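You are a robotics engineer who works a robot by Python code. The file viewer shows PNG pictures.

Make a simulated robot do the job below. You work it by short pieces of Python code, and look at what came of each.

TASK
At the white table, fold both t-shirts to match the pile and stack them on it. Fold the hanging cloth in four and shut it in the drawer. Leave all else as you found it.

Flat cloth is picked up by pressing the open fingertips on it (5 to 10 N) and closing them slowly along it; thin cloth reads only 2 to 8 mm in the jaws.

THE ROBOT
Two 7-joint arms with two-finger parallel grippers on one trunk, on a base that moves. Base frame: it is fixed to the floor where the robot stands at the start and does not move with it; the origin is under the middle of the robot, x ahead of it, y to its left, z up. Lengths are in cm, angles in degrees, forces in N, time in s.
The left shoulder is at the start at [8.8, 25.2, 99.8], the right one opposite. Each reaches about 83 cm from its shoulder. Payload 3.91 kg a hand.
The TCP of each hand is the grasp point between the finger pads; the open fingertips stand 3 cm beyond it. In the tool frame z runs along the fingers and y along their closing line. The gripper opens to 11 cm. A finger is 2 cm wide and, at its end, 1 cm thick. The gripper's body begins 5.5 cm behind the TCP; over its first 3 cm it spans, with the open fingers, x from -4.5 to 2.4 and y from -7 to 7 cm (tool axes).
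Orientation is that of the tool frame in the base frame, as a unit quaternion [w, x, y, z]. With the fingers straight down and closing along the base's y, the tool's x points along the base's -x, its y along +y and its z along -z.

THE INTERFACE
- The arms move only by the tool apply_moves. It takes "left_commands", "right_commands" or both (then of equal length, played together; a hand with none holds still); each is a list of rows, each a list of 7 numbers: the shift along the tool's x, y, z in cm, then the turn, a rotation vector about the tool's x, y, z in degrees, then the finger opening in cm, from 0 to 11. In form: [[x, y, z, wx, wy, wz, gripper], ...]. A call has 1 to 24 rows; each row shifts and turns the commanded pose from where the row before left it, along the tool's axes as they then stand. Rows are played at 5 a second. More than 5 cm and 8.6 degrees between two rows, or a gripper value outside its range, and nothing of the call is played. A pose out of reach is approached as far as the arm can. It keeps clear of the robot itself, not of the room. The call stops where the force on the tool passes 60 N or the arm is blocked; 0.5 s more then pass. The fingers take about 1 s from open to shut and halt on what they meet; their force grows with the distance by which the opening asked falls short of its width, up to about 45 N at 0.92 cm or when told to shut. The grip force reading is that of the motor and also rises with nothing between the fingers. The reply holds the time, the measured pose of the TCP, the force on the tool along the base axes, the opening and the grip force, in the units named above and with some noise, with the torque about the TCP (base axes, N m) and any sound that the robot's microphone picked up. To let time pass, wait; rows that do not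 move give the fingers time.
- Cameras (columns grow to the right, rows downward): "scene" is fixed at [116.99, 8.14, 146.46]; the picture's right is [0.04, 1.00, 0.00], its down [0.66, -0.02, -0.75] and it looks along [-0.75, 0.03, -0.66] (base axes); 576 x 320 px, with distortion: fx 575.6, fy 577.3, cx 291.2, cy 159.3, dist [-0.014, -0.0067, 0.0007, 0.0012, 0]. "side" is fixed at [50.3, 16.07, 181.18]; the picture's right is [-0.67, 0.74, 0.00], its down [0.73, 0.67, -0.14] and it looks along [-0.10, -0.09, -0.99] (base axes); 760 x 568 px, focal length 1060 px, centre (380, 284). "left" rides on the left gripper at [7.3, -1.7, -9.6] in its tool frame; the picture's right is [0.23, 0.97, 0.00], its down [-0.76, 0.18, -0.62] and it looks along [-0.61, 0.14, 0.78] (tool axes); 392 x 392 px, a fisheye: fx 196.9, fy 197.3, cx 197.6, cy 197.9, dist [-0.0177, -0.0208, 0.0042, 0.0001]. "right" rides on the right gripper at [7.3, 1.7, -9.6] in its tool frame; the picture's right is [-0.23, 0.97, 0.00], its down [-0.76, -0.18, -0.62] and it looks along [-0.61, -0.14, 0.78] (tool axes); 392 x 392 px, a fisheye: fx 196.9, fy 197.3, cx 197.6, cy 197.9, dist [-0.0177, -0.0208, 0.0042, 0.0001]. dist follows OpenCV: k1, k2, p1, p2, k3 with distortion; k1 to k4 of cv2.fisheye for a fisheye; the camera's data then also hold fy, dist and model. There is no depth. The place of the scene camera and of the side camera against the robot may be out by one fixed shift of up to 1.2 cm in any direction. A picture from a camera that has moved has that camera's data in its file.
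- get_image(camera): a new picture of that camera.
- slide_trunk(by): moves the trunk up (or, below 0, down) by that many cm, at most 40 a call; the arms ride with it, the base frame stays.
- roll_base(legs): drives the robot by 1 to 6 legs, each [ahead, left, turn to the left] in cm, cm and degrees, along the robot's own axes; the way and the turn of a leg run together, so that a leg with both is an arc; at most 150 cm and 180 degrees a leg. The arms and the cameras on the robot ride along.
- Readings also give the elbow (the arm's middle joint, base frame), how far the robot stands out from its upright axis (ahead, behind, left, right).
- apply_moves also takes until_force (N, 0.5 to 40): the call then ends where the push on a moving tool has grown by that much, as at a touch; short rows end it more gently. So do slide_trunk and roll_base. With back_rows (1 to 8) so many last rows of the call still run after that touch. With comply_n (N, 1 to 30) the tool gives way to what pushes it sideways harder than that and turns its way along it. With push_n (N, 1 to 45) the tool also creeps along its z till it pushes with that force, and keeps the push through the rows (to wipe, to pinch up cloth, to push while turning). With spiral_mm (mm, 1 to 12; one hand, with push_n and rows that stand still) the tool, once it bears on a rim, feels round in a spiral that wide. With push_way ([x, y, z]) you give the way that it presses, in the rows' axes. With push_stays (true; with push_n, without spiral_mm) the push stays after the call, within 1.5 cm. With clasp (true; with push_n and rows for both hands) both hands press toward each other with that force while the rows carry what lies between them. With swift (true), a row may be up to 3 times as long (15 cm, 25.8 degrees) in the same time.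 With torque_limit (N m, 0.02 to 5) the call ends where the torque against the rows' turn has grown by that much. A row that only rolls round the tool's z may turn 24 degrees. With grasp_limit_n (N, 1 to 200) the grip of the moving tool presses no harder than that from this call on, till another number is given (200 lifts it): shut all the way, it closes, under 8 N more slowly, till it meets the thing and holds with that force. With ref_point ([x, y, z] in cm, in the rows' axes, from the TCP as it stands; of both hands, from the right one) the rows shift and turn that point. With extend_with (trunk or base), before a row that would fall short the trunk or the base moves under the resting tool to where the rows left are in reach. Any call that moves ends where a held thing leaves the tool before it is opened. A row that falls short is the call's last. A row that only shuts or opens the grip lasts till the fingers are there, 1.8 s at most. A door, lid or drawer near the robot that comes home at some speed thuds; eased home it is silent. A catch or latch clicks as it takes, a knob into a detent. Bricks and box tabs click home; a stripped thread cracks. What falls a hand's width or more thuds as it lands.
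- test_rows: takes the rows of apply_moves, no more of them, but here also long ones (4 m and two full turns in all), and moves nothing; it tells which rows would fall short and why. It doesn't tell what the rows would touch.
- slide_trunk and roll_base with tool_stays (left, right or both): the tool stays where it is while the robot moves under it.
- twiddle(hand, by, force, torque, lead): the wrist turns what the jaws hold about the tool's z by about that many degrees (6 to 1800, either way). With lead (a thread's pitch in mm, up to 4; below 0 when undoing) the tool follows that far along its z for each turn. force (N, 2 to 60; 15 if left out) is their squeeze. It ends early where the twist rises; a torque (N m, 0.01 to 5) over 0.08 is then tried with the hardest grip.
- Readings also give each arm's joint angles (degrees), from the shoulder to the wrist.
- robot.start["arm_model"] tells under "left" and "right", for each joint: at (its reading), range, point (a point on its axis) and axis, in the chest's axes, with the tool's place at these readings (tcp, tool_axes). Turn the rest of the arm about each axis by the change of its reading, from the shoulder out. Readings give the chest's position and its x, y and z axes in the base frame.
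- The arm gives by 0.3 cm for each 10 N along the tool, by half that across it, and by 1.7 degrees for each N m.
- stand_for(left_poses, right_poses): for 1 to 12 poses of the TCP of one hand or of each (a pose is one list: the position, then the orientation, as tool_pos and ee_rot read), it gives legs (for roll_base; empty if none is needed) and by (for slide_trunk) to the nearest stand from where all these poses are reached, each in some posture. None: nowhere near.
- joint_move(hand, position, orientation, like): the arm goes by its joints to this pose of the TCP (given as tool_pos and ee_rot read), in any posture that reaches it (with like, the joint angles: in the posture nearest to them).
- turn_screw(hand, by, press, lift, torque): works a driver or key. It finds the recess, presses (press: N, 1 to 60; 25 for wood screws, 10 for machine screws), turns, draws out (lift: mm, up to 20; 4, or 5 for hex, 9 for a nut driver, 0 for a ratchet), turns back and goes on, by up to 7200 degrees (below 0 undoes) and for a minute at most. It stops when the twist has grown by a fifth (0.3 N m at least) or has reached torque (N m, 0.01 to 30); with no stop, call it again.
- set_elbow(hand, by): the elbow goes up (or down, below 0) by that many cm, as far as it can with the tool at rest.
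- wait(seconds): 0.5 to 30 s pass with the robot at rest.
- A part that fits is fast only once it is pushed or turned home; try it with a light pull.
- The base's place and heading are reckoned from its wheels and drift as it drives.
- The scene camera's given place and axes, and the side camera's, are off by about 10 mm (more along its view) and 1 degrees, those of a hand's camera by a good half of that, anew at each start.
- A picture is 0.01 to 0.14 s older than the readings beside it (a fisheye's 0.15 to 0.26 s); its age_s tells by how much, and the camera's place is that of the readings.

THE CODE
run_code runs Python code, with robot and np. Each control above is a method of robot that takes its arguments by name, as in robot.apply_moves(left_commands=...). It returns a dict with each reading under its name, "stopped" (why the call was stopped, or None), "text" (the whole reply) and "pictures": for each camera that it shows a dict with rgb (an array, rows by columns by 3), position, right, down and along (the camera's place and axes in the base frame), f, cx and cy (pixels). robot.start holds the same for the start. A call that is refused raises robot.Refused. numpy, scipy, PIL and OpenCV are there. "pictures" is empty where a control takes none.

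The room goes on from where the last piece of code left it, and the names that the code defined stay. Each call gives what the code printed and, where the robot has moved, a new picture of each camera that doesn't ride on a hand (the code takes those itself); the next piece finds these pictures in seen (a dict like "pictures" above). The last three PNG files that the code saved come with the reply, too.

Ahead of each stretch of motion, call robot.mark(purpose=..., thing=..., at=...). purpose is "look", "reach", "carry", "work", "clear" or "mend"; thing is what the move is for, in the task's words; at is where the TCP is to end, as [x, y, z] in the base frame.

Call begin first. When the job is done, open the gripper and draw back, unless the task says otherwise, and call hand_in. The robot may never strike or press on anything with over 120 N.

Request:
begin()

```text
The code runs in /workdir/runs/start0.
clock: 0.0
left_tool_pos: [46.85, 30.88, 85.76]
left_ee_rot: [-0.004, -0.001, 1.0, -0.002]
left_force: [0.0, 0.0, 0.0]
left_moment: [0.0, 0.0, 0.0]
left_grip_width: 11.0
left_grip_force: 0.0
left_joint angles: [-10.1, 124.9, 43.8, 116.3, 108.8, -73.5, 48.6]
left_elbow: [25.19, 51.28, 112.7]
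right_tool_pos: [48.91, -9.57, 83.08]
right_ee_rot: [-0.001, 0.003, 1.0, 0.001]
right_force: [0.0, 0.0, 0.0]
right_moment: [0.0, 0.0, 0.0]
right_grip_width: 11.0
right_grip_force: 0.1
right_joint angles: [122.5, 29.0, -82.1, 106.6, -90.9, 96.8, -102.3]
right_elbow: [39.31, -38.71, 98.39]
trunk travel left (down, up): [-25.7, 25.7]
robot x, y, heading: [0.11, 0.02, 0.2]
stands out: [53.0, 32.0, 59.0, 45.0]
chest position: [7.19, -0.0, 100.99]
chest axes: [[0.8107, 0.0, -0.5854], [0.0, 1.0, 0.0], [0.5854, 0.0, 0.8107]]
at 0 s; pictures: scene, side
```

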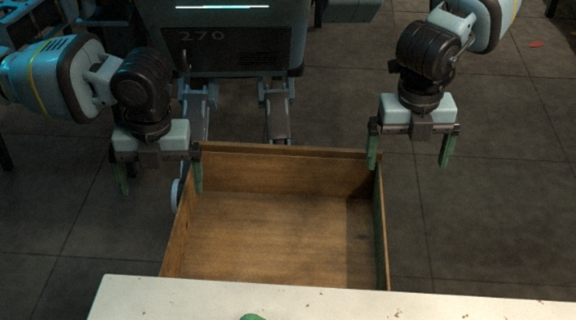

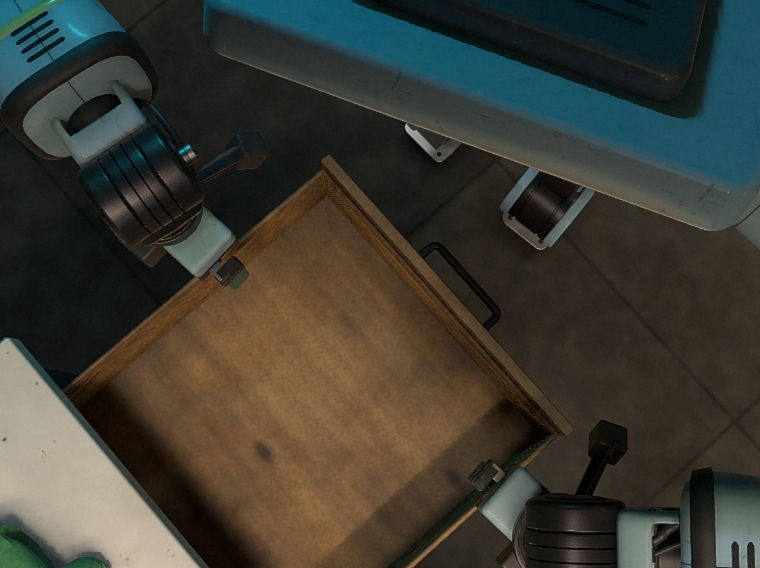

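```python
from PIL import Image
import cv2, json
print(robot.start.keys())
for k,v in robot.start.items():
    if k not in ('pictures','text'): print(k, v)
for c in ['left','right']:
    r=robot.get_image(camera=c)
    p=r['pictures'][c]
    print({k:v for k,v in p.items() if k!='rgb'})
    Image.fromarray(p['rgb']).resize((980,980),Image.LANCZOS).save(f'{c}.png')
```

```text
dict_keys(['stopped', 'text', 'clock', 'left_tool_pos', 'left_ee_rot', 'left_force', 'left_moment', 'left_grip_width', 'left_grip_force', 'left_joint angles', 'left_elbow', 'right_tool_pos', 'right_ee_rot', 'right_force', 'right_moment', 'right_grip_width', 'right_grip_force', 'right_joint angles', 'right_elbow', 'trunk travel left (down, up)', 'robot x, y, heading', 'stands out', 'chest position', 'chest axes', 'pictures', 'arm_model'])
stopped None
clock 0.0
left_tool_pos [46.85, 30.88, 85.76]
left_ee_rot [-0.004, -0.001, 1.0, -0.002]
left_force [0.0, 0.0, 0.0]
left_moment [0.0, 0.0, 0.0]
left_grip_width 11.0
left_grip_force 0.0
left_joint angles [-10.1, 124.9, 43.8, 116.3, 108.8, -73.5, 48.6]
left_elbow [25.19, 51.28, 112.7]
right_tool_pos [48.91, -9.57, 83.08]
right_ee_rot [-0.001, 0.003, 1.0, 0.001]
right_force [0.0, 0.0, 0.0]
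right_moment [0.0, 0.0, 0.0]
right_grip_width 11.0
right_grip_force 0.1
right_joint angles [122.5, 29.0, -82.1, 106.6, -90.9, 96.8, -102.3]
right_elbow [39.31, -38.71, 98.39]
trunk travel left (down, up) [-25.7, 25.7]
robot x, y, heading [0.11, 0.02, 0.2]
stands out [53.0, 32.0, 59.0, 45.0]
chest position [7.19, -0.0, 100.99]
chest axes [[0.8107, 0.0, -0.5854], [0.0, 1.0, 0.0], [0.5854, 0.0, 0.8107]]
arm_model {'left': {'at': [-10.13, 124.87, 43.82, 116.27, 108.83, -73.49, 48.56], 'range': [[-66.0, 170.0], [-23.0, 147.0], [-147.0, 147.0], [2.0, 144.0], [-164.0, 164.0], [-115.0, 115.0], [-172.0, 172.0]], 'point': [[2.0, 18.2, 0.0], [2.0, 25.2, 0.0], [3.0, 33.39, 5.62], [7.78, 51.32, 20.03], [15.83, 45.94, 23.48], [30.07, 30.94, 26.37], [33.26, 30.92, 21.88]], 'axis': [[0.0, -1.0, 0.0], [0.9844, 0.0, -0.1759], [-0.1006, -0.8205, -0.5628], [0.5774, 0.4125, -0.7046], [-0.682, 0.7181, -0.1385], [-0.6112, -0.6637, -0.4313], [-0.5789, 0.0033, 0.8154]], 'slides': [False, False, False, False, False, False, False], 'tcp': [41.07, 30.88, 10.88], 'tool_axes': [[-0.8154, -0.0025, -0.5789], [-0.0001, 1.0, -0.0041], [0.5789, -0.0033, -0.8154]]}, 'right': {'at': [122.49, 28.96, -82.07, 106.56, -90.9, 96.77, -102.35], 'range': [[-66.0, 170.0], [-23.0, 147.0], [-147.0, 147.0], [2.0, 144.0], [-164.0, 164.0], [-115.0, 115.0], [-172.0, 172.0]], 'point': [[2.0, -18.2, 0.0], [2.0, -25.2, 0.0], [9.37, -30.03, 4.69], [27.55, -38.71, 16.76], [31.0, -29.84, 20.64], [33.23, -9.61, 25.33], [36.44, -9.6, 20.87]], 'axis': [[0.0, -1.0, 0.0], [0.5371, 0.0, -0.8435], [0.738, -0.4842, 0.47], [-0.5883, -0.1207, 0.7996], [0.1064, 0.9686, 0.2245], [-0.7922, 0.219, -0.5696], [0.5842, 0.0023, -0.8116]], 'slides': [False, False, False, False, False, False, False], 'tcp': [44.33, -9.57, 9.91], 'tool_axes': [[-0.8116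, 0.0053, -0.5842], [0.003, 1.0, 0.005], [0.5842, 0.0023, -0.8116]]}}
{'position': array([39.58, 29.28, 95.43]), 'right': array([-0.2288,  0.9735, -0.0012]), 'down': array([0.7658, 0.1807, 0.6171]), 'along': array([ 0.601 ,  0.1403, -0.7869]), 'f': 196.9, 'cx': 197.6, 'cy': 197.9, 'fy': 197.3, 'dist': array([-0.0177, -0.0208,  0.0042,  0.0001]), 'model': 'fisheye', 'age_s': 0.247}
{'position': array([41.71, -8.  , 92.7 ]), 'right': array([0.2332, 0.9724, 0.0025]), 'down': array([ 0.7609, -0.1841,  0.6221]), 'along': array([ 0.6055, -0.1432, -0.7829]), 'f': 196.9, 'cx': 197.6, 'cy': 197.9, 'fy': 197.3, 'dist': array([-0.0177, -0.0208,  0.0042,  0.0001]), 'model': 'fisheye', 'age_s': 0.241}
at 0 s; pictures: left.png, right.png
```

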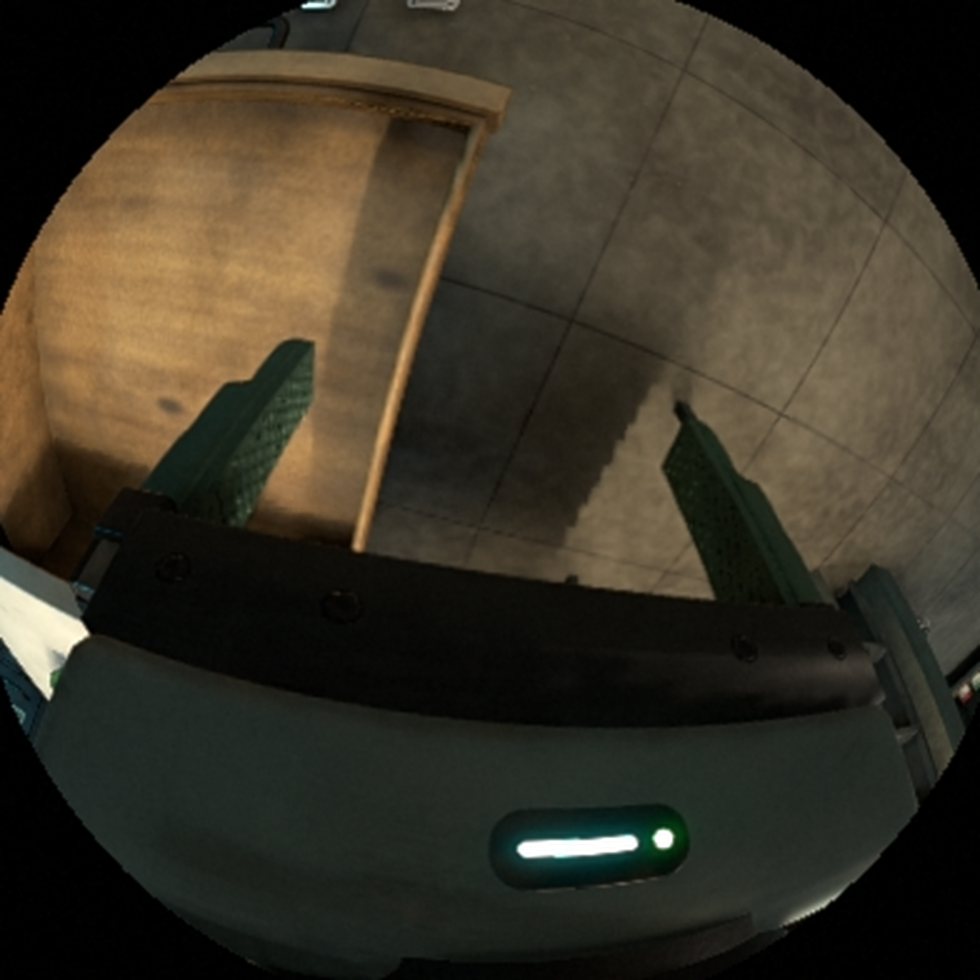

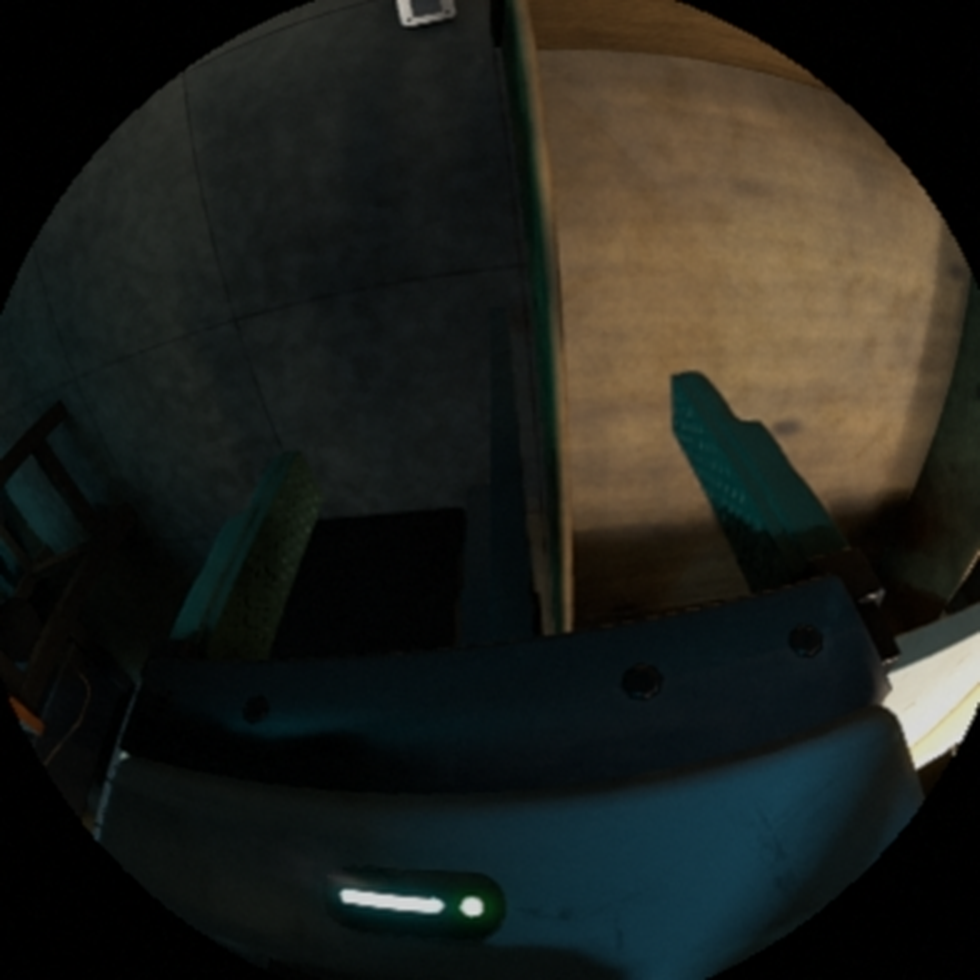

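```python
import numpy as np, cv2, pickle
from scipy.spatial.transform import Rotation as Rot, Slerp
from PIL import Image, ImageDraw
np.set_printoptions(precision=2, suppress=True, linewidth=160)
for c in ['scene','side']:
    print({k:v for k,v in robot.start['pictures'][c].items() if k!='rgb'})
def cam_R(p):
    R=np.array([p['right'],p['down'],p['along']],float).T
    u,s,vt=np.linalg.svd(R); return u@vt
def Kof(p): return np.array([[p['f'],0,p['cx']],[0,p.get('fy',p['f']),p['cy']],[0,0,1.]])
def rays(p,uv):
    uv=np.atleast_2d(np.array(uv,float))
    if p.get('model')=='fisheye':
        x=(uv[:,0]-p['cx'])/p['f']; y=(uv[:,1]-p['cy'])/p['fy']
        td=np.hypot(x,y); t=td.copy(); k=p['dist']
        for _ in range(20):
            t=td/(1+k[0]*t**2+k[1]*t**4+k[2]*t**6+k[3]*t**8)
        s=np.sin(t)/np.maximum(td,1e-9)
        d=np.stack([x*s,y*s,np.cos(t)],1)
    else:
        D=np.array(p['dist'],float) if p.get('dist') is not None else np.zeros(5)
        n=cv2.undistortPoints(uv.reshape(-1,1,2),Kof(p),D).reshape(-1,2)
        d=np.c_[n,np.ones(len(n))]; d/=np.linalg.norm(d,axis=1)[:,None]
    return d@cam_R(p).T
def proj(p,P):
    P=np.atleast_2d(np.array(P,float)); q=(P-np.array(p['position']))@cam_R(p)
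    if p.get('model')=='fisheye':
        r=np.hypot(q[:,0],q[:,1]); t=np.arctan2(r,q[:,2]); k=p['dist']
        td=t*(1+k[0]*t**2+k[1]*t**4+k[2]*t**6+k[3]*t**8)
        td=np.where(t>1.4,10,td)
        s=td/np.maximum(r,1e-9)
        return np.stack([p['cx']+p['f']*q[:,0]*s,p['cy']+p['fy']*q[:,1]*s],1)
    z=np.where(q[:,2]>1e-3,q[:,2],1e-3); x=q[:,0]/z; y=q[:,1]/z
    if p.get('dist') is not None:
        k1,k2,p1,p2,k3=p['dist']; r2=np.minimum(x*x+y*y,2); rad=1+k1*r2+k2*r2**2+k3*r2**3
        x,y=x*rad+2*p1*x*y+p2*(r2+2*x*x), y*rad+p1*(r2+2*y*y)+2*p2*x*y
    return np.stack([p['cx']+p['f']*x,p['cy']+p.get('fy',p['f'])*y],1)
def onz(p,uv,z):
    d=rays(p,uv); o=np.array(p['position']); t=(z-o[2])/d[:,2]; return o+d*t[:,None]
def tri(obs):
    A=np.zeros((3,3)); b=np.zeros(3); L=[]
    for p,uv in obs:
        d=rays(p,uv)[0]; o=np.array(p['position']); M=np.eye(3)-np.outer(d,d); A+=M; b+=M@o; L.append((M,o))
    X=np.linalg.solve(A,b); return X,[round(float(np.linalg.norm(M@(X-o))),2) for M,o in L]
S0=robot.start['pictures']['scene']; D0=robot.start['pictures']['side']
Image.fromarray(S0['rgb']).resize((1728,960),Image.LANCZOS).save('a.png')
Image.fromarray(D0['rgb']).resize((1520,1136),Image.LANCZOS).save('b.png')
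print('table corner',tri([(S0,(104,275)),(D0,(9,339))]))
print('drawer front R',tri([(S0,(195,142)),(D0,(329,155))]))
print('drawer front L',tri([(S0,(383,150)),(D0,(574,429))]))
print('knot',tri([(S0,(360,236)),(D0,(263,451))]))
```

```text
{'position': array([116.99,   8.14, 146.46]), 'right': array([0.04, 1.  , 0.  ]), 'down': array([ 0.66, -0.02, -0.75]), 'along': array([-0.75,  0.03, -0.66]), 'f': 575.6, 'cx': 291.2, 'cy': 159.3, 'fy': 577.3, 'dist': array([-0.01, -0.01,  0.  ,  0.  ,  0.  ]), 'model': 'radial', 'age_s': 0.03}
{'position': array([ 50.3 ,  16.07, 181.18]), 'right': array([-0.67,  0.74,  0.  ]), 'down': array([ 0.73,  0.67, -0.14]), 'along': array([-0.1 , -0.09, -0.99]), 'f': 1059.9, 'cx': 380.0, 'cy': 284.0, 'age_s': 0.046}
table corner (array([ 67.51, -15.55,  82.26]), [0.3, 0.3])
drawer front R (array([33.53, -6.55, 77.41]), [0.37, 0.37])
drawer front L (array([37.46, 28.85, 77.8 ]), [1.0, 1.0])
knot (array([60.38, 14.8 , 82.65]), [5.56, 5.56])
at 0 s; pictures: a.png, b.png
```

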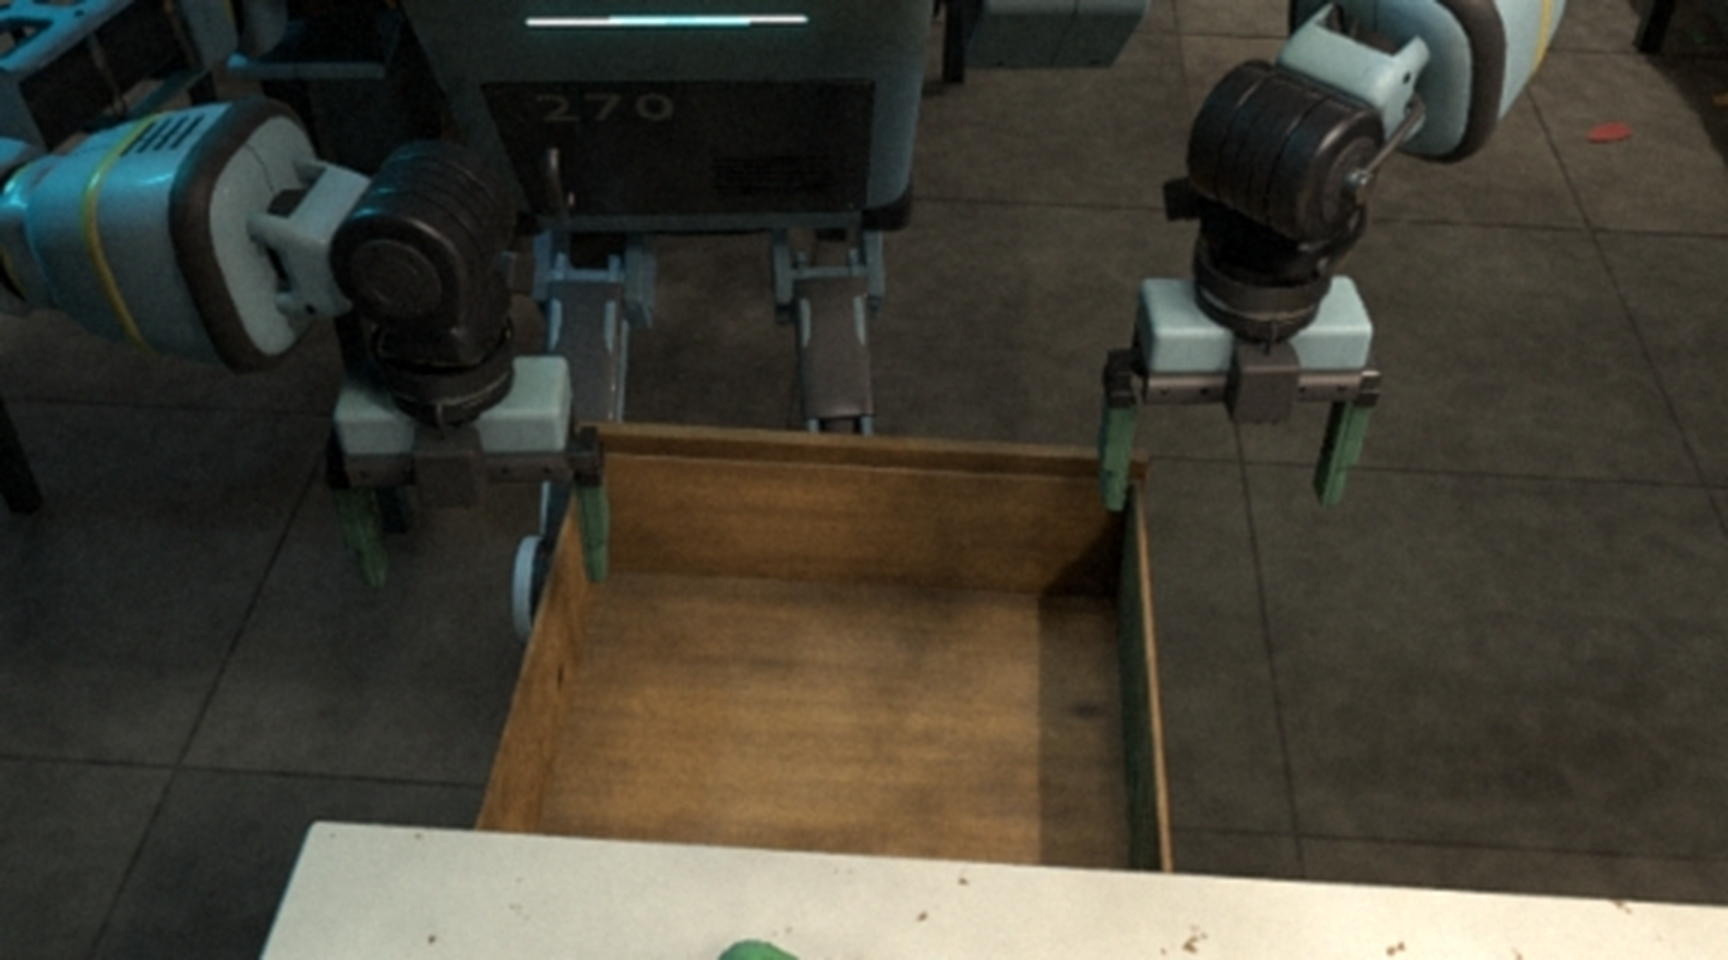

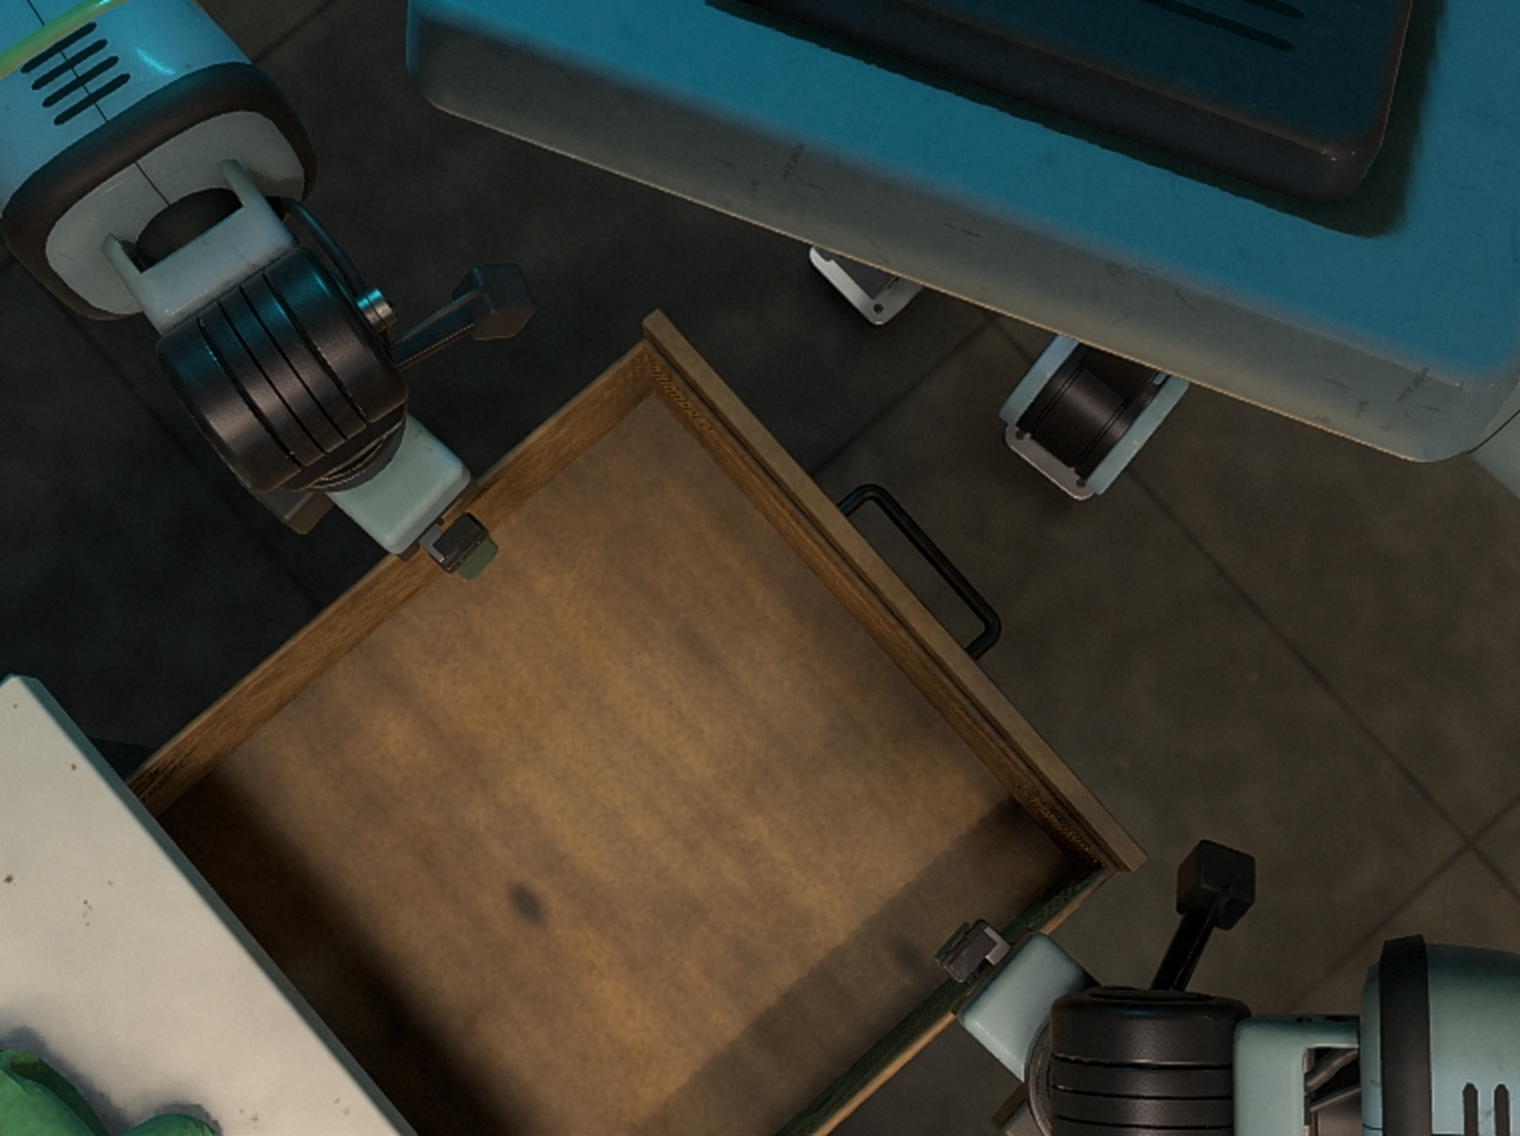

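```python
RD=np.diag([-1.,1,-1])
def Rz(a): return Rot.from_euler('z',a,degrees=True).as_matrix()
def Ry(a): return Rot.from_euler('y',a,degrees=True).as_matrix()
def Rx(a): return Rot.from_euler('x',a,degrees=True).as_matrix()
def ori(yaw=0,tilt=0,roll=0,az=None):
    # fingers down, closing along y turned by yaw; leaning 'tilt' towards azimuth az (default yaw)
    if az is None: az=yaw
    return Rz(az)@Ry(-tilt)@Rz(-az)@Rz(yaw)@Rx(roll)@RD
def q2R(q): return Rot.from_quat([q[1],q[2],q[3],q[0]]).as_matrix()
def R2q(R):
    q=Rot.from_matrix(R).as_quat(); return [float(q[3]),float(q[0]),float(q[1]),float(q[2])]
ST={'r':robot.start}; GR={'left':11.,'right':11.}
def upd(r):
    if 'left_tool_pos' in r: ST['r']=r
    return r
def pose(h): r=ST['r']; return np.array(r[h+'_tool_pos'],float),q2R(r[h+'_ee_rot'])
def show(r=None,extra=False):
    r=r or ST['r']
    print('t',r.get('clock'),'stopped:',r.get('stopped'))
    for h in ['left','right']:
        R=q2R(r[h+'_ee_rot'])
        print(' ',h,np.array(r[h+'_tool_pos']),'z',R[:,2],'y',R[:,1],'F',r[h+'_force'],'w',r[h+'_grip_width'],'gf',r[h+'_grip_force'])
        if extra: print('     J',r[h+'_joint angles'],'elb',r[h+'_elbow'])
    if extra: print('  base',r['robot x, y, heading'],'chest',r['chest position'],'trunk',r['trunk travel left (down, up)'],'out',r['stands out'])
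    for k in r:
        if 'sound' in k or 'heard' in k: print(k,r[k])
def poses2rows(p0,R0,L):
    rows=[];p,R=p0,R0
    for (p1,R1,g) in L:
        d=R.T@(np.array(p1)-p); w=np.degrees(Rot.from_matrix(R.T@R1).as_rotvec())
        rows.append([*map(float,d),*map(float,w),float(np.clip(g,0,11))]); p,R=np.array(p1,float),R1
    return rows
def dense(h,W,smooth=True):
    # W: list of (pos,R,grip); returns function of s in [0,1] & the needed length measure
    p0,R0=pose(h); P=[p0];Rs=[R0];G=[GR[h]]
    for w in W:
        P.append(np.array(w[0],float)); Rs.append(w[1] if len(w)>1 and w[1] is not None else Rs[-1]); G.append(w[2] if len(w)>2 and w[2] is not None else G[-1])
    P=np.array(P); seg=[max(np.linalg.norm(P[i+1]-P[i])/4.6,np.degrees(Rot.from_matrix(Rs[i].T@Rs[i+1]).magnitude())/8.0,1e-3) for i in range(len(W))]
    return P,Rs,np.array(G),np.array(seg)
def plan(left=None,right=None,speed=1.0,nmin=1,ease=True,smooth=True):
    from scipy.interpolate import PchipInterpolator
    D={h:dense(h,W) for h,W in (('left',left),('right',right)) if W}
    if len(D)==2 and len(left)==len(right):
        sg=np.maximum(D['left'][3],D['right'][3]); D={h:(*D[h][:3],sg) for h in D}
    n=max(nmin,int(np.ceil(max(d[3].sum() for d in D.values())/speed)))
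    while True:
        u=np.arange(1,n+1)/n
        if ease and n>=4:
            v=np.ones(n); v[0]=v[-1]=0.55; u=np.cumsum(v)/v.sum()
        out={}; ok=True
        for h,(P,Rs,G,seg) in D.items():
            T=np.r_[0,np.cumsum(seg)]/seg.sum(); T[-1]=1; uu=np.clip(u,0,1)
            pp=PchipInterpolator(T,P)(uu) if (smooth and len(P)>2) else np.stack([np.interp(uu,T,P[:,k]) for k in range(3)],1)
            rr=Slerp(T,Rot.from_matrix(np.array(Rs)))(uu).as_matrix(); gg=np.interp(uu,T,G)
            rows=poses2rows(P[0],Rs[0],list(zip(pp,rr,gg))); a=np.array(rows)
            if np.linalg.norm(a[:,:3],axis=1).max()>4.95*min(1,speed*1.15) or np.linalg.norm(a[:,3:6],axis=1).max()>8.5: ok=False
            out[h+'_commands']=rows
        if ok: return out
        n+=1
def test(left=None,right=None):
    kw={}
    for h,W in (('left',left),('right',right)):
        if W:
            P,Rs,G,seg=dense(h,W); kw[h+'_commands']=poses2rows(P[0],Rs[0],list(zip(P[1:],Rs[1:],G[1:])))
    r=robot.test_rows(**kw); print(r['text']); return r
def play(cm,**kw):
    n=len(next(iter(cm.values()))); k=int(np.ceil(n/24)); b=np.linspace(0,n,k+1).round().astype(int)
    for i in range(k):
        part={a:v[b[i]:b[i+1]] for a,v in cm.items()}
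        r=upd(robot.apply_moves(**part,**kw))
        for a,v in part.items(): GR[a.split('_')[0]]=v[-1][6]
        if r['stopped']: break
    return r
def go(left=None,right=None,speed=1.0,nmin=1,ease=True,smooth=True,quiet=False,**kw):
    r=play(plan(left,right,speed,nmin,ease,smooth),**kw)
    if not quiet: show(r)
    return r
PICS={}
def snap(c,name=None):
    r=robot.get_image(camera=c); p=r['pictures'][c]
    if name: PICS[name]=p
    return p
def enh(a,g=0.7): return (255*(a/255.)**g).astype(np.uint8)
def save(p,fn,s=2.5,g=0.8):
    a=enh(p['rgb'],g); Image.fromarray(a).resize((int(a.shape[1]*s),int(a.shape[0]*s)),Image.LANCZOS).save(fn)
test(left=[((52,42,118),ori(15,45))],right=[((52,-3,118),ori(10,45))])
```

```text
right hand would fall short: row 1 (row 1: the arm would meet the robot's body; short by 16.0 cm and 20.0 degrees; the last pose is in reach with the trunk moved by -10.0 cm; with extend_with the robot looks for a place from which the rows are in reach)
at 0 s; pictures: scene, side
```

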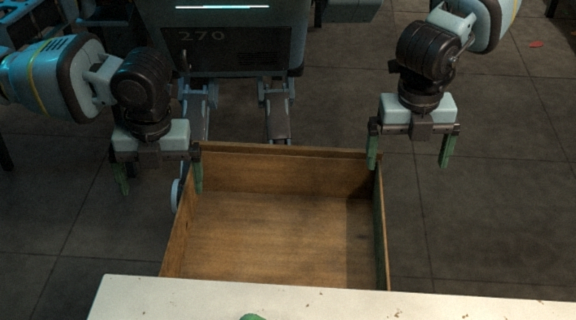

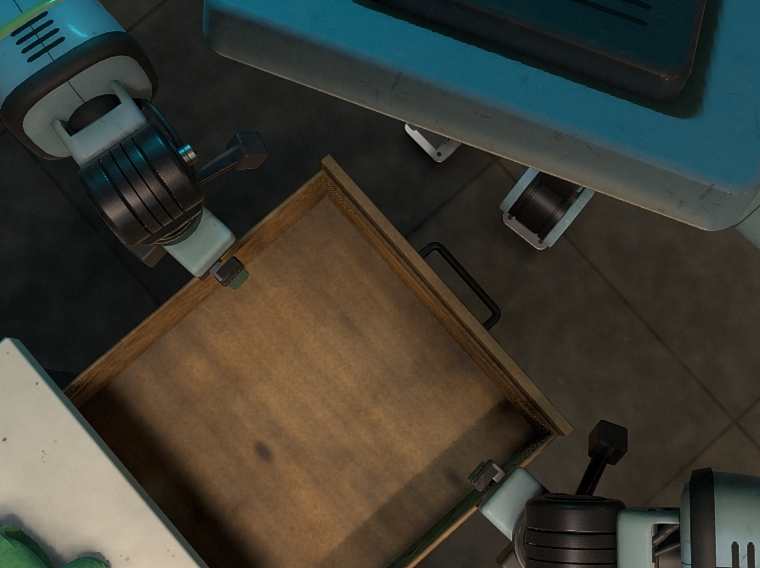

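```python
def test(left=None,right=None):
    kw={}
    for h,W in (('left',left),('right',right)):
        if W:
            P,Rs,G,seg=dense(h,W); kw[h+'_commands']=poses2rows(P[0],Rs[0],list(zip(P[1:],Rs[1:],G[1:])))
    r=robot.test_rows(**kw); t=r['text'].split('\nat ')[0]; print(t); return r
for R_ in [((60,-10,116),ori(15,40)),((60,-15,116),ori(20,40)),((62,-8,112),ori(15,40))]:
    test(left=[((60,42,118),ori(20,42))],right=[R_])
```

```text
every row is in reach
every row is in reach
every row is in reach
at 0 s; pictures: scene, side
```

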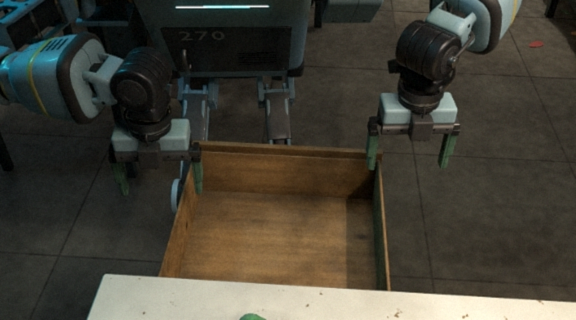

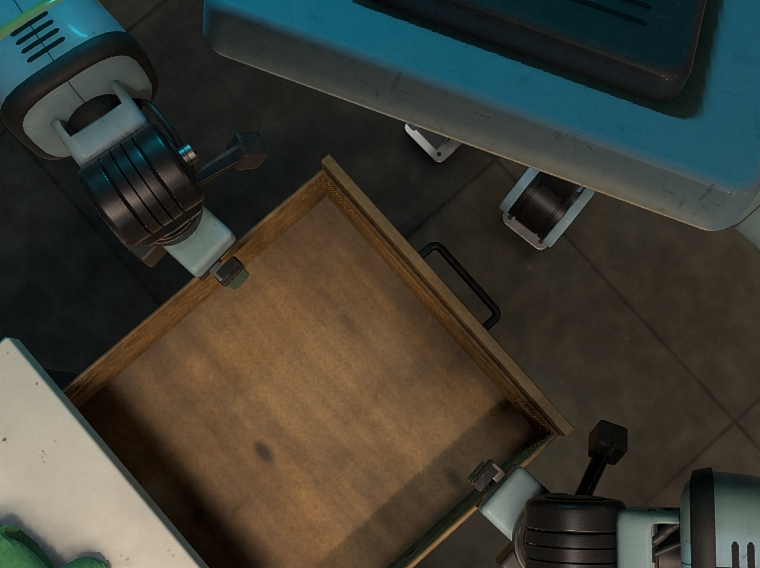

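```python
robot.mark(purpose="look",thing="white table with the t-shirts, pile and hanging cloth",at=[60,42,118])
go(left=[((60,42,118),ori(20,42))],right=[((60,-10,116),ori(15,40))])
show(extra=True)
save(snap('left','L1'),'a.png'); save(snap('right','R1'),'b.png')
```

```text
t 2.5 stopped: None
  left [ 60.    41.99 118.07] z [ 0.63  0.23 -0.74] y [-0.34  0.94 -0.  ] F [0.1, 0.3, 0.5] w 11.0 gf 0.1
  right [ 59.99 -10.01 116.07] z [ 0.62  0.16 -0.77] y [-0.26  0.97 -0.  ] F [-0.6, 0.7, 1.0] w 11.0 gf 0.1
t 2.5 stopped: None
  left [ 60.    41.99 118.07] z [ 0.63  0.23 -0.74] y [-0.34  0.94 -0.  ] F [0.1, 0.3, 0.5] w 11.0 gf 0.1
     J [9.5, 132.7, 50.8, 81.9, 97.4, -77.8, 44.3] elb [21.3, 48.1, 120.79]
  right [ 59.99 -10.01 116.07] z [ 0.62  0.16 -0.77] y [-0.26  0.97 -0.  ] F [-0.6, 0.7, 1.0] w 11.0 gf 0.1
     J [149.6, 24.3, -68.4, 84.5, -100.2, 95.6, -135.0] elb [37.21, -36.31, 113.61]
  base [0.11, 0.02, 0.2] chest [7.17, -0.01, 101.07] trunk [-25.7, 25.7] out [65.0, 32.0, 56.0, 44.0]
at 2 s; pictures: scene, side, a.png, b.png
```

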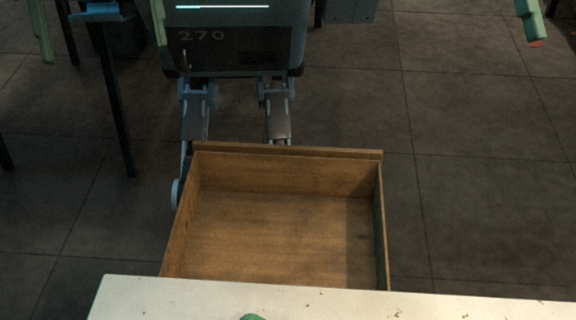

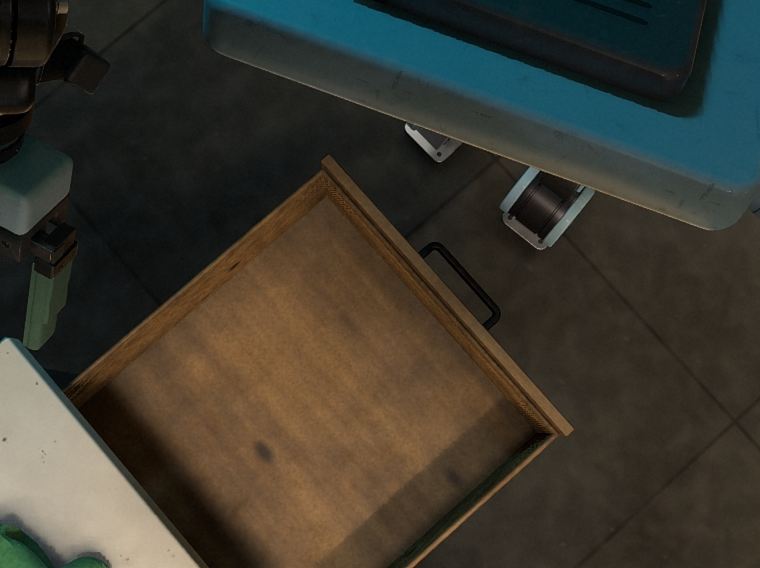

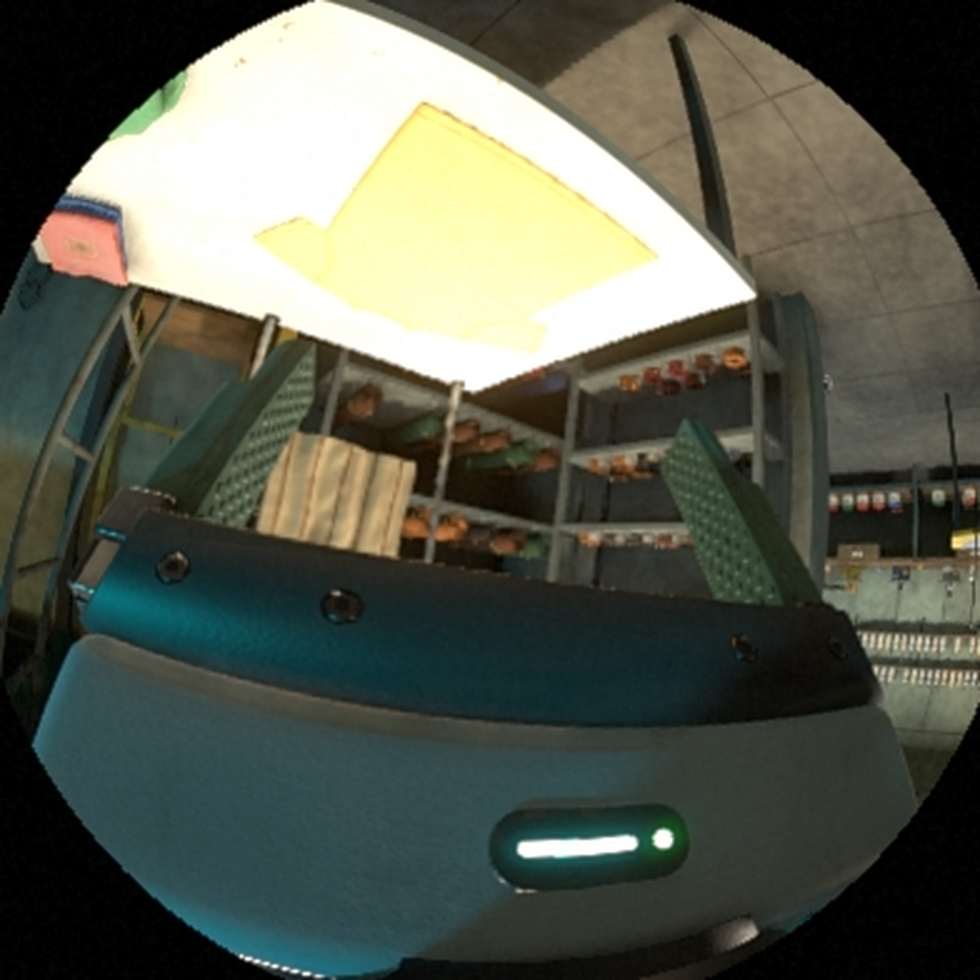

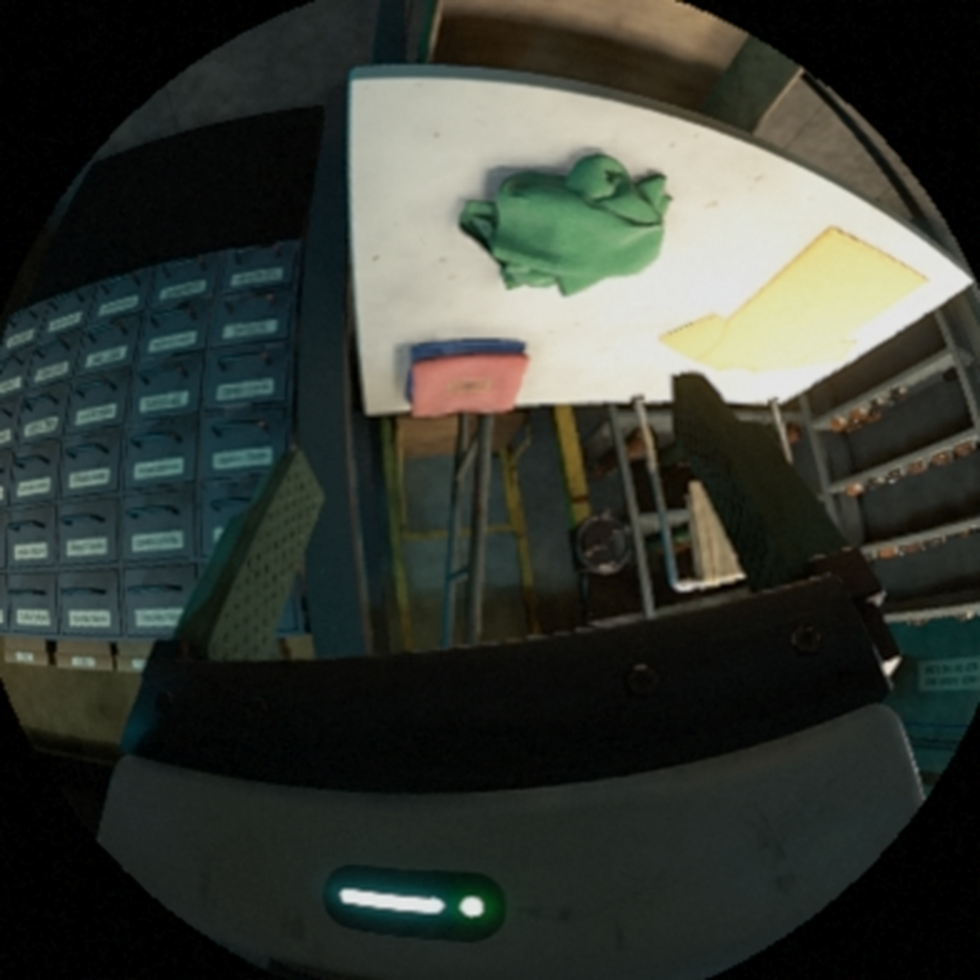

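```python
L1,R1=PICS['L1'],PICS['R1']
def f25(u,v): return (u/2.5-0.3,v/2.5-0.3)
for n,a,b in [('hem R',(424,102),(835,227)),('hem L',(658,257),(928,280)),('sleeve R tip',(254,238),(660,339)),('sleeve R2',(300,218),(714,315)),('pile far L',(127,284),(514,409)),('pile near L',(116,224),(528,356)),('post R',(272,316),(638,397)),('post L',(458,383),(775,399)),('table near L',(756,294),(974,282)),('cloth corner',(297,433),(694,481))]:
    print(n,*tri([(L1,f25(*a)),(R1,f25(*b))]))
print('corner',tri([(S0,(104,275)),(D0,(9,339)),(R1,f25(351,80))]))
def ortho(p,z,x0,x1,y0,y1,s=6,grid=10,g=1.0):
    # top view: up = +x, left = +y
    xs=x1-(np.arange(int((x1-x0)*s))+.5)/s; ys=y1-(np.arange(int((y1-y0)*s))+.5)/s
    X,Y=np.meshgrid(xs,ys,indexing='ij'); uv=proj(p,np.c_[X.ravel(),Y.ravel(),np.full(X.size,z)]).astype(np.float32)
    im=cv2.remap(p['rgb'],uv[:,0].reshape(X.shape),uv[:,1].reshape(X.shape),cv2.INTER_CUBIC)
    im=enh(im,g).copy()
    if grid:
        ov=im.copy()
        for x in np.arange(np.ceil(x0/grid)*grid,x1,grid):
            r=int((x1-x)*s); cv2.line(ov,(0,r),(im.shape[1],r),(0,120,255),1)
        for y in np.arange(np.ceil(y0/grid)*grid,y1,grid):
            c=int((y1-y)*s); cv2.line(ov,(c,0),(c,im.shape[0]),(0,120,255),1)
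        im=cv2.addWeighted(ov,.35,im,.65,0)
        for x in np.arange(np.ceil(x0/grid)*grid,x1,grid): cv2.putText(im,f'{x:.0f}',(2,int((x1-x)*s)-2),0,.45,(255,0,255),1)
        for y in np.arange(np.ceil(y0/grid)*grid,y1,grid): cv2.putText(im,f'{y:.0f}',(int((y1-y)*s)+2,12),0,.45,(255,0,255),1)
    return im
Image.fromarray(ortho(L1,80,50,160,-30,130,7,g=2.5)).save('a.png')
Image.fromarray(ortho(R1,80,50,160,-30,130,7,g=1.3)).save('b.png')
```

```text
hem R [77.58 38.44 83.71] [0.79, 0.79]
hem L [81.16 68.63 83.9 ] [1.14, 1.14]
sleeve R tip [110.46  25.64  82.51] [0.87, 0.87]
sleeve R2 [102.03  31.52  83.06] [0.83, 0.83]
pile far L [127.17   3.15  86.13] [0.61, 0.61]
pile near L [110.21   3.41  84.91] [0.61, 0.61]
post R [135.06  30.89  82.21] [0.93, 0.93]
post L [138.67  71.13  82.67] [1.19, 1.19]
table near L [75.06 79.33 85.37] [1.2, 1.2]
cloth corner [140.46  42.06 100.53] [0.52, 0.52]
corner (array([ 67.2 , -15.68,  81.66]), [0.4, 0.46, 0.37])
at 2 s; pictures: a.png, b.png
```

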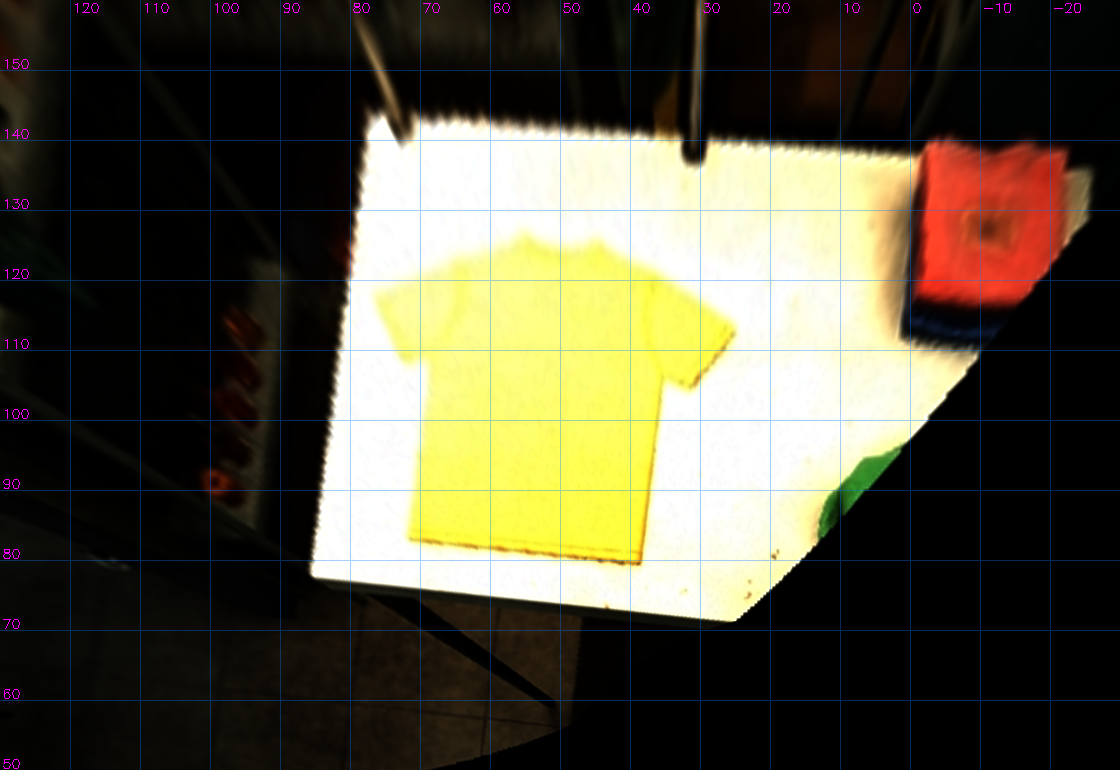

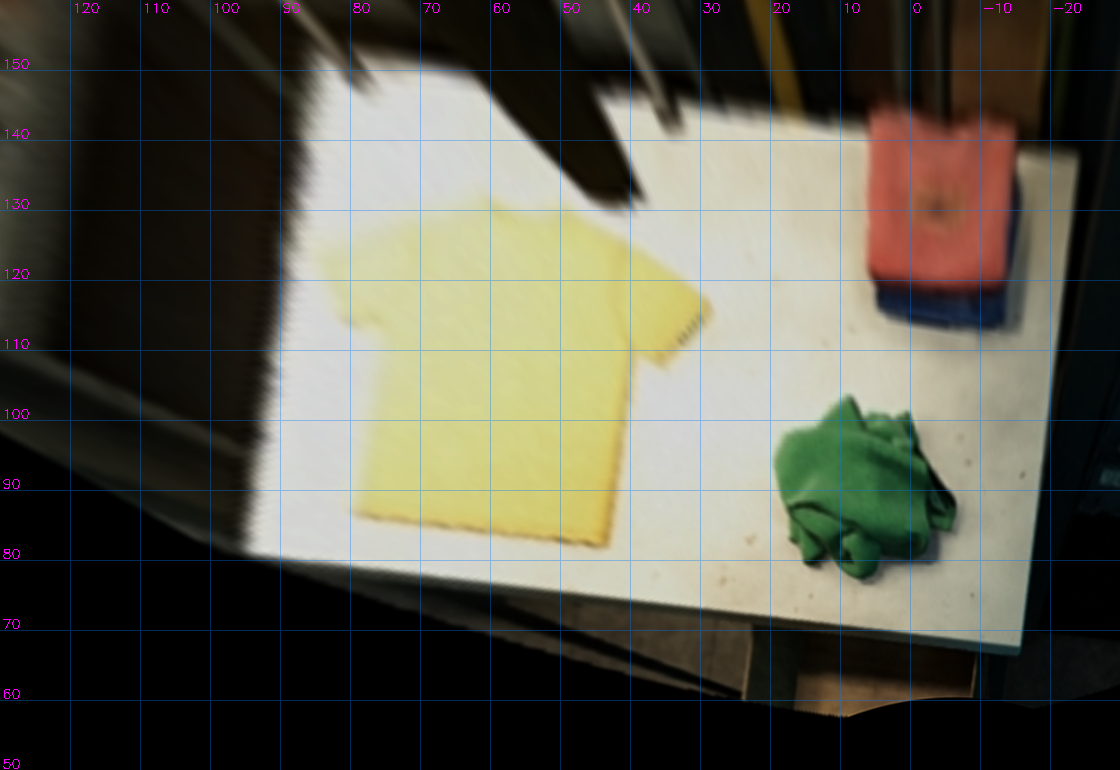

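```python
def avg(c,n=6,name=None):
    ps=[snap(c) for _ in range(n)]; p=dict(ps[-1]); p['rgb']=np.mean([q['rgb'].astype(float) for q in ps],0).round().astype(np.uint8)
    if name: PICS[name]=p
    return p
def virt(p,target,fov=30,N=800,up=(0,0,1),g=1.0):
    o=np.array(p['position']); a=np.array(target,float)-o; a/=np.linalg.norm(a); r=np.cross(a,up); r/=np.linalg.norm(r); d=np.cross(a,r)
    f=N/2/np.tan(np.radians(fov/2)); U,V=np.meshgrid(np.arange(N)-N/2,np.arange(N)-N/2)
    P=o+50*(a+U.ravel()[:,None]/f*r+V.ravel()[:,None]/f*d); uv=proj(p,P).astype(np.float32)
    im=cv2.remap(p['rgb'],uv[:,0].reshape(N,N),uv[:,1].reshape(N,N),cv2.INTER_LANCZOS4)
    return enh(im,g),dict(position=o,right=r,down=d,along=a,f=f,cx=N/2,cy=N/2)
R1=avg('right',6,'R1'); L1=avg('left',6,'L1'); S1=avg('scene',4,'S1'); D1=avg('side',3,'D1')
a,_=virt(R1,(120,-4,87),26,700); b,_=virt(L1,(120,-4,87),26,700)
Image.fromarray(np.hstack([a,b])).save('a.png')
a,_=virt(R1,(88,6,84),45,700); b,_=virt(L1,(138,52,105),50,700)
Image.fromarray(np.hstack([a,b])).save('b.png')
Image.fromarray(enh(S1['rgb'][:230,100:400],.55)).resize((1200,920),Image.LANCZOS).save('c.png')
for z in [0,10,20,30,40,50,60,70,80]:
    print(z,onz(D1,[(440,161),(542,248)],z).ravel(),'|',onz(S1,[(197,140),(280,143),(175,195),(170,77),(303,77)],z)[:,:2].ravel())
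```

```text
0 [ 8.71 -7.67  0.    8.29 15.74  0.  ] | [ -61.44  -23.14  -58.38    9.97  -30.7   -28.36 -107.29  -39.49 -105.01   21.49]
10 [11.   -6.36 10.   10.61 15.76 10.  ] | [-49.26 -21.   -46.4    9.85 -20.62 -25.87 -91.98 -36.24 -89.85  20.58]
20 [13.3  -5.05 20.   12.93 15.77 20.  ] | [-37.08 -18.86 -34.43   9.72 -10.54 -23.38 -76.66 -32.99 -74.69  19.67]
30 [15.6  -3.74 30.   15.25 15.79 30.  ] | [-24.89 -16.73 -22.46   9.6   -0.45 -20.89 -61.35 -29.73 -59.54  18.76]
40 [17.89 -2.43 40.   17.57 15.81 40.  ] | [-12.71 -14.59 -10.48   9.47   9.63 -18.39 -46.04 -26.48 -44.38  17.85]
50 [20.19 -1.12 50.   19.88 15.83 50.  ] | [ -0.53 -12.46   1.49   9.35  19.72 -15.9  -30.72 -23.23 -29.22  16.93]
60 [22.48  0.19 60.   22.2  15.85 60.  ] | [ 11.66 -10.32  13.46   9.22  29.8  -13.41 -15.41 -19.98 -14.06  16.02]
70 [24.78  1.5  70.   24.52 15.87 70.  ] | [ 23.84  -8.19  25.44   9.1   39.89 -10.92  -0.1  -16.73   1.09  15.11]
80 [27.07  2.81 80.   26.84 15.88 80.  ] | [ 36.02  -6.05  37.41   8.97  49.97  -8.42  15.22 -13.47  16.25  14.2 ]
at 2 s; pictures: a.png, b.png, c.png
```

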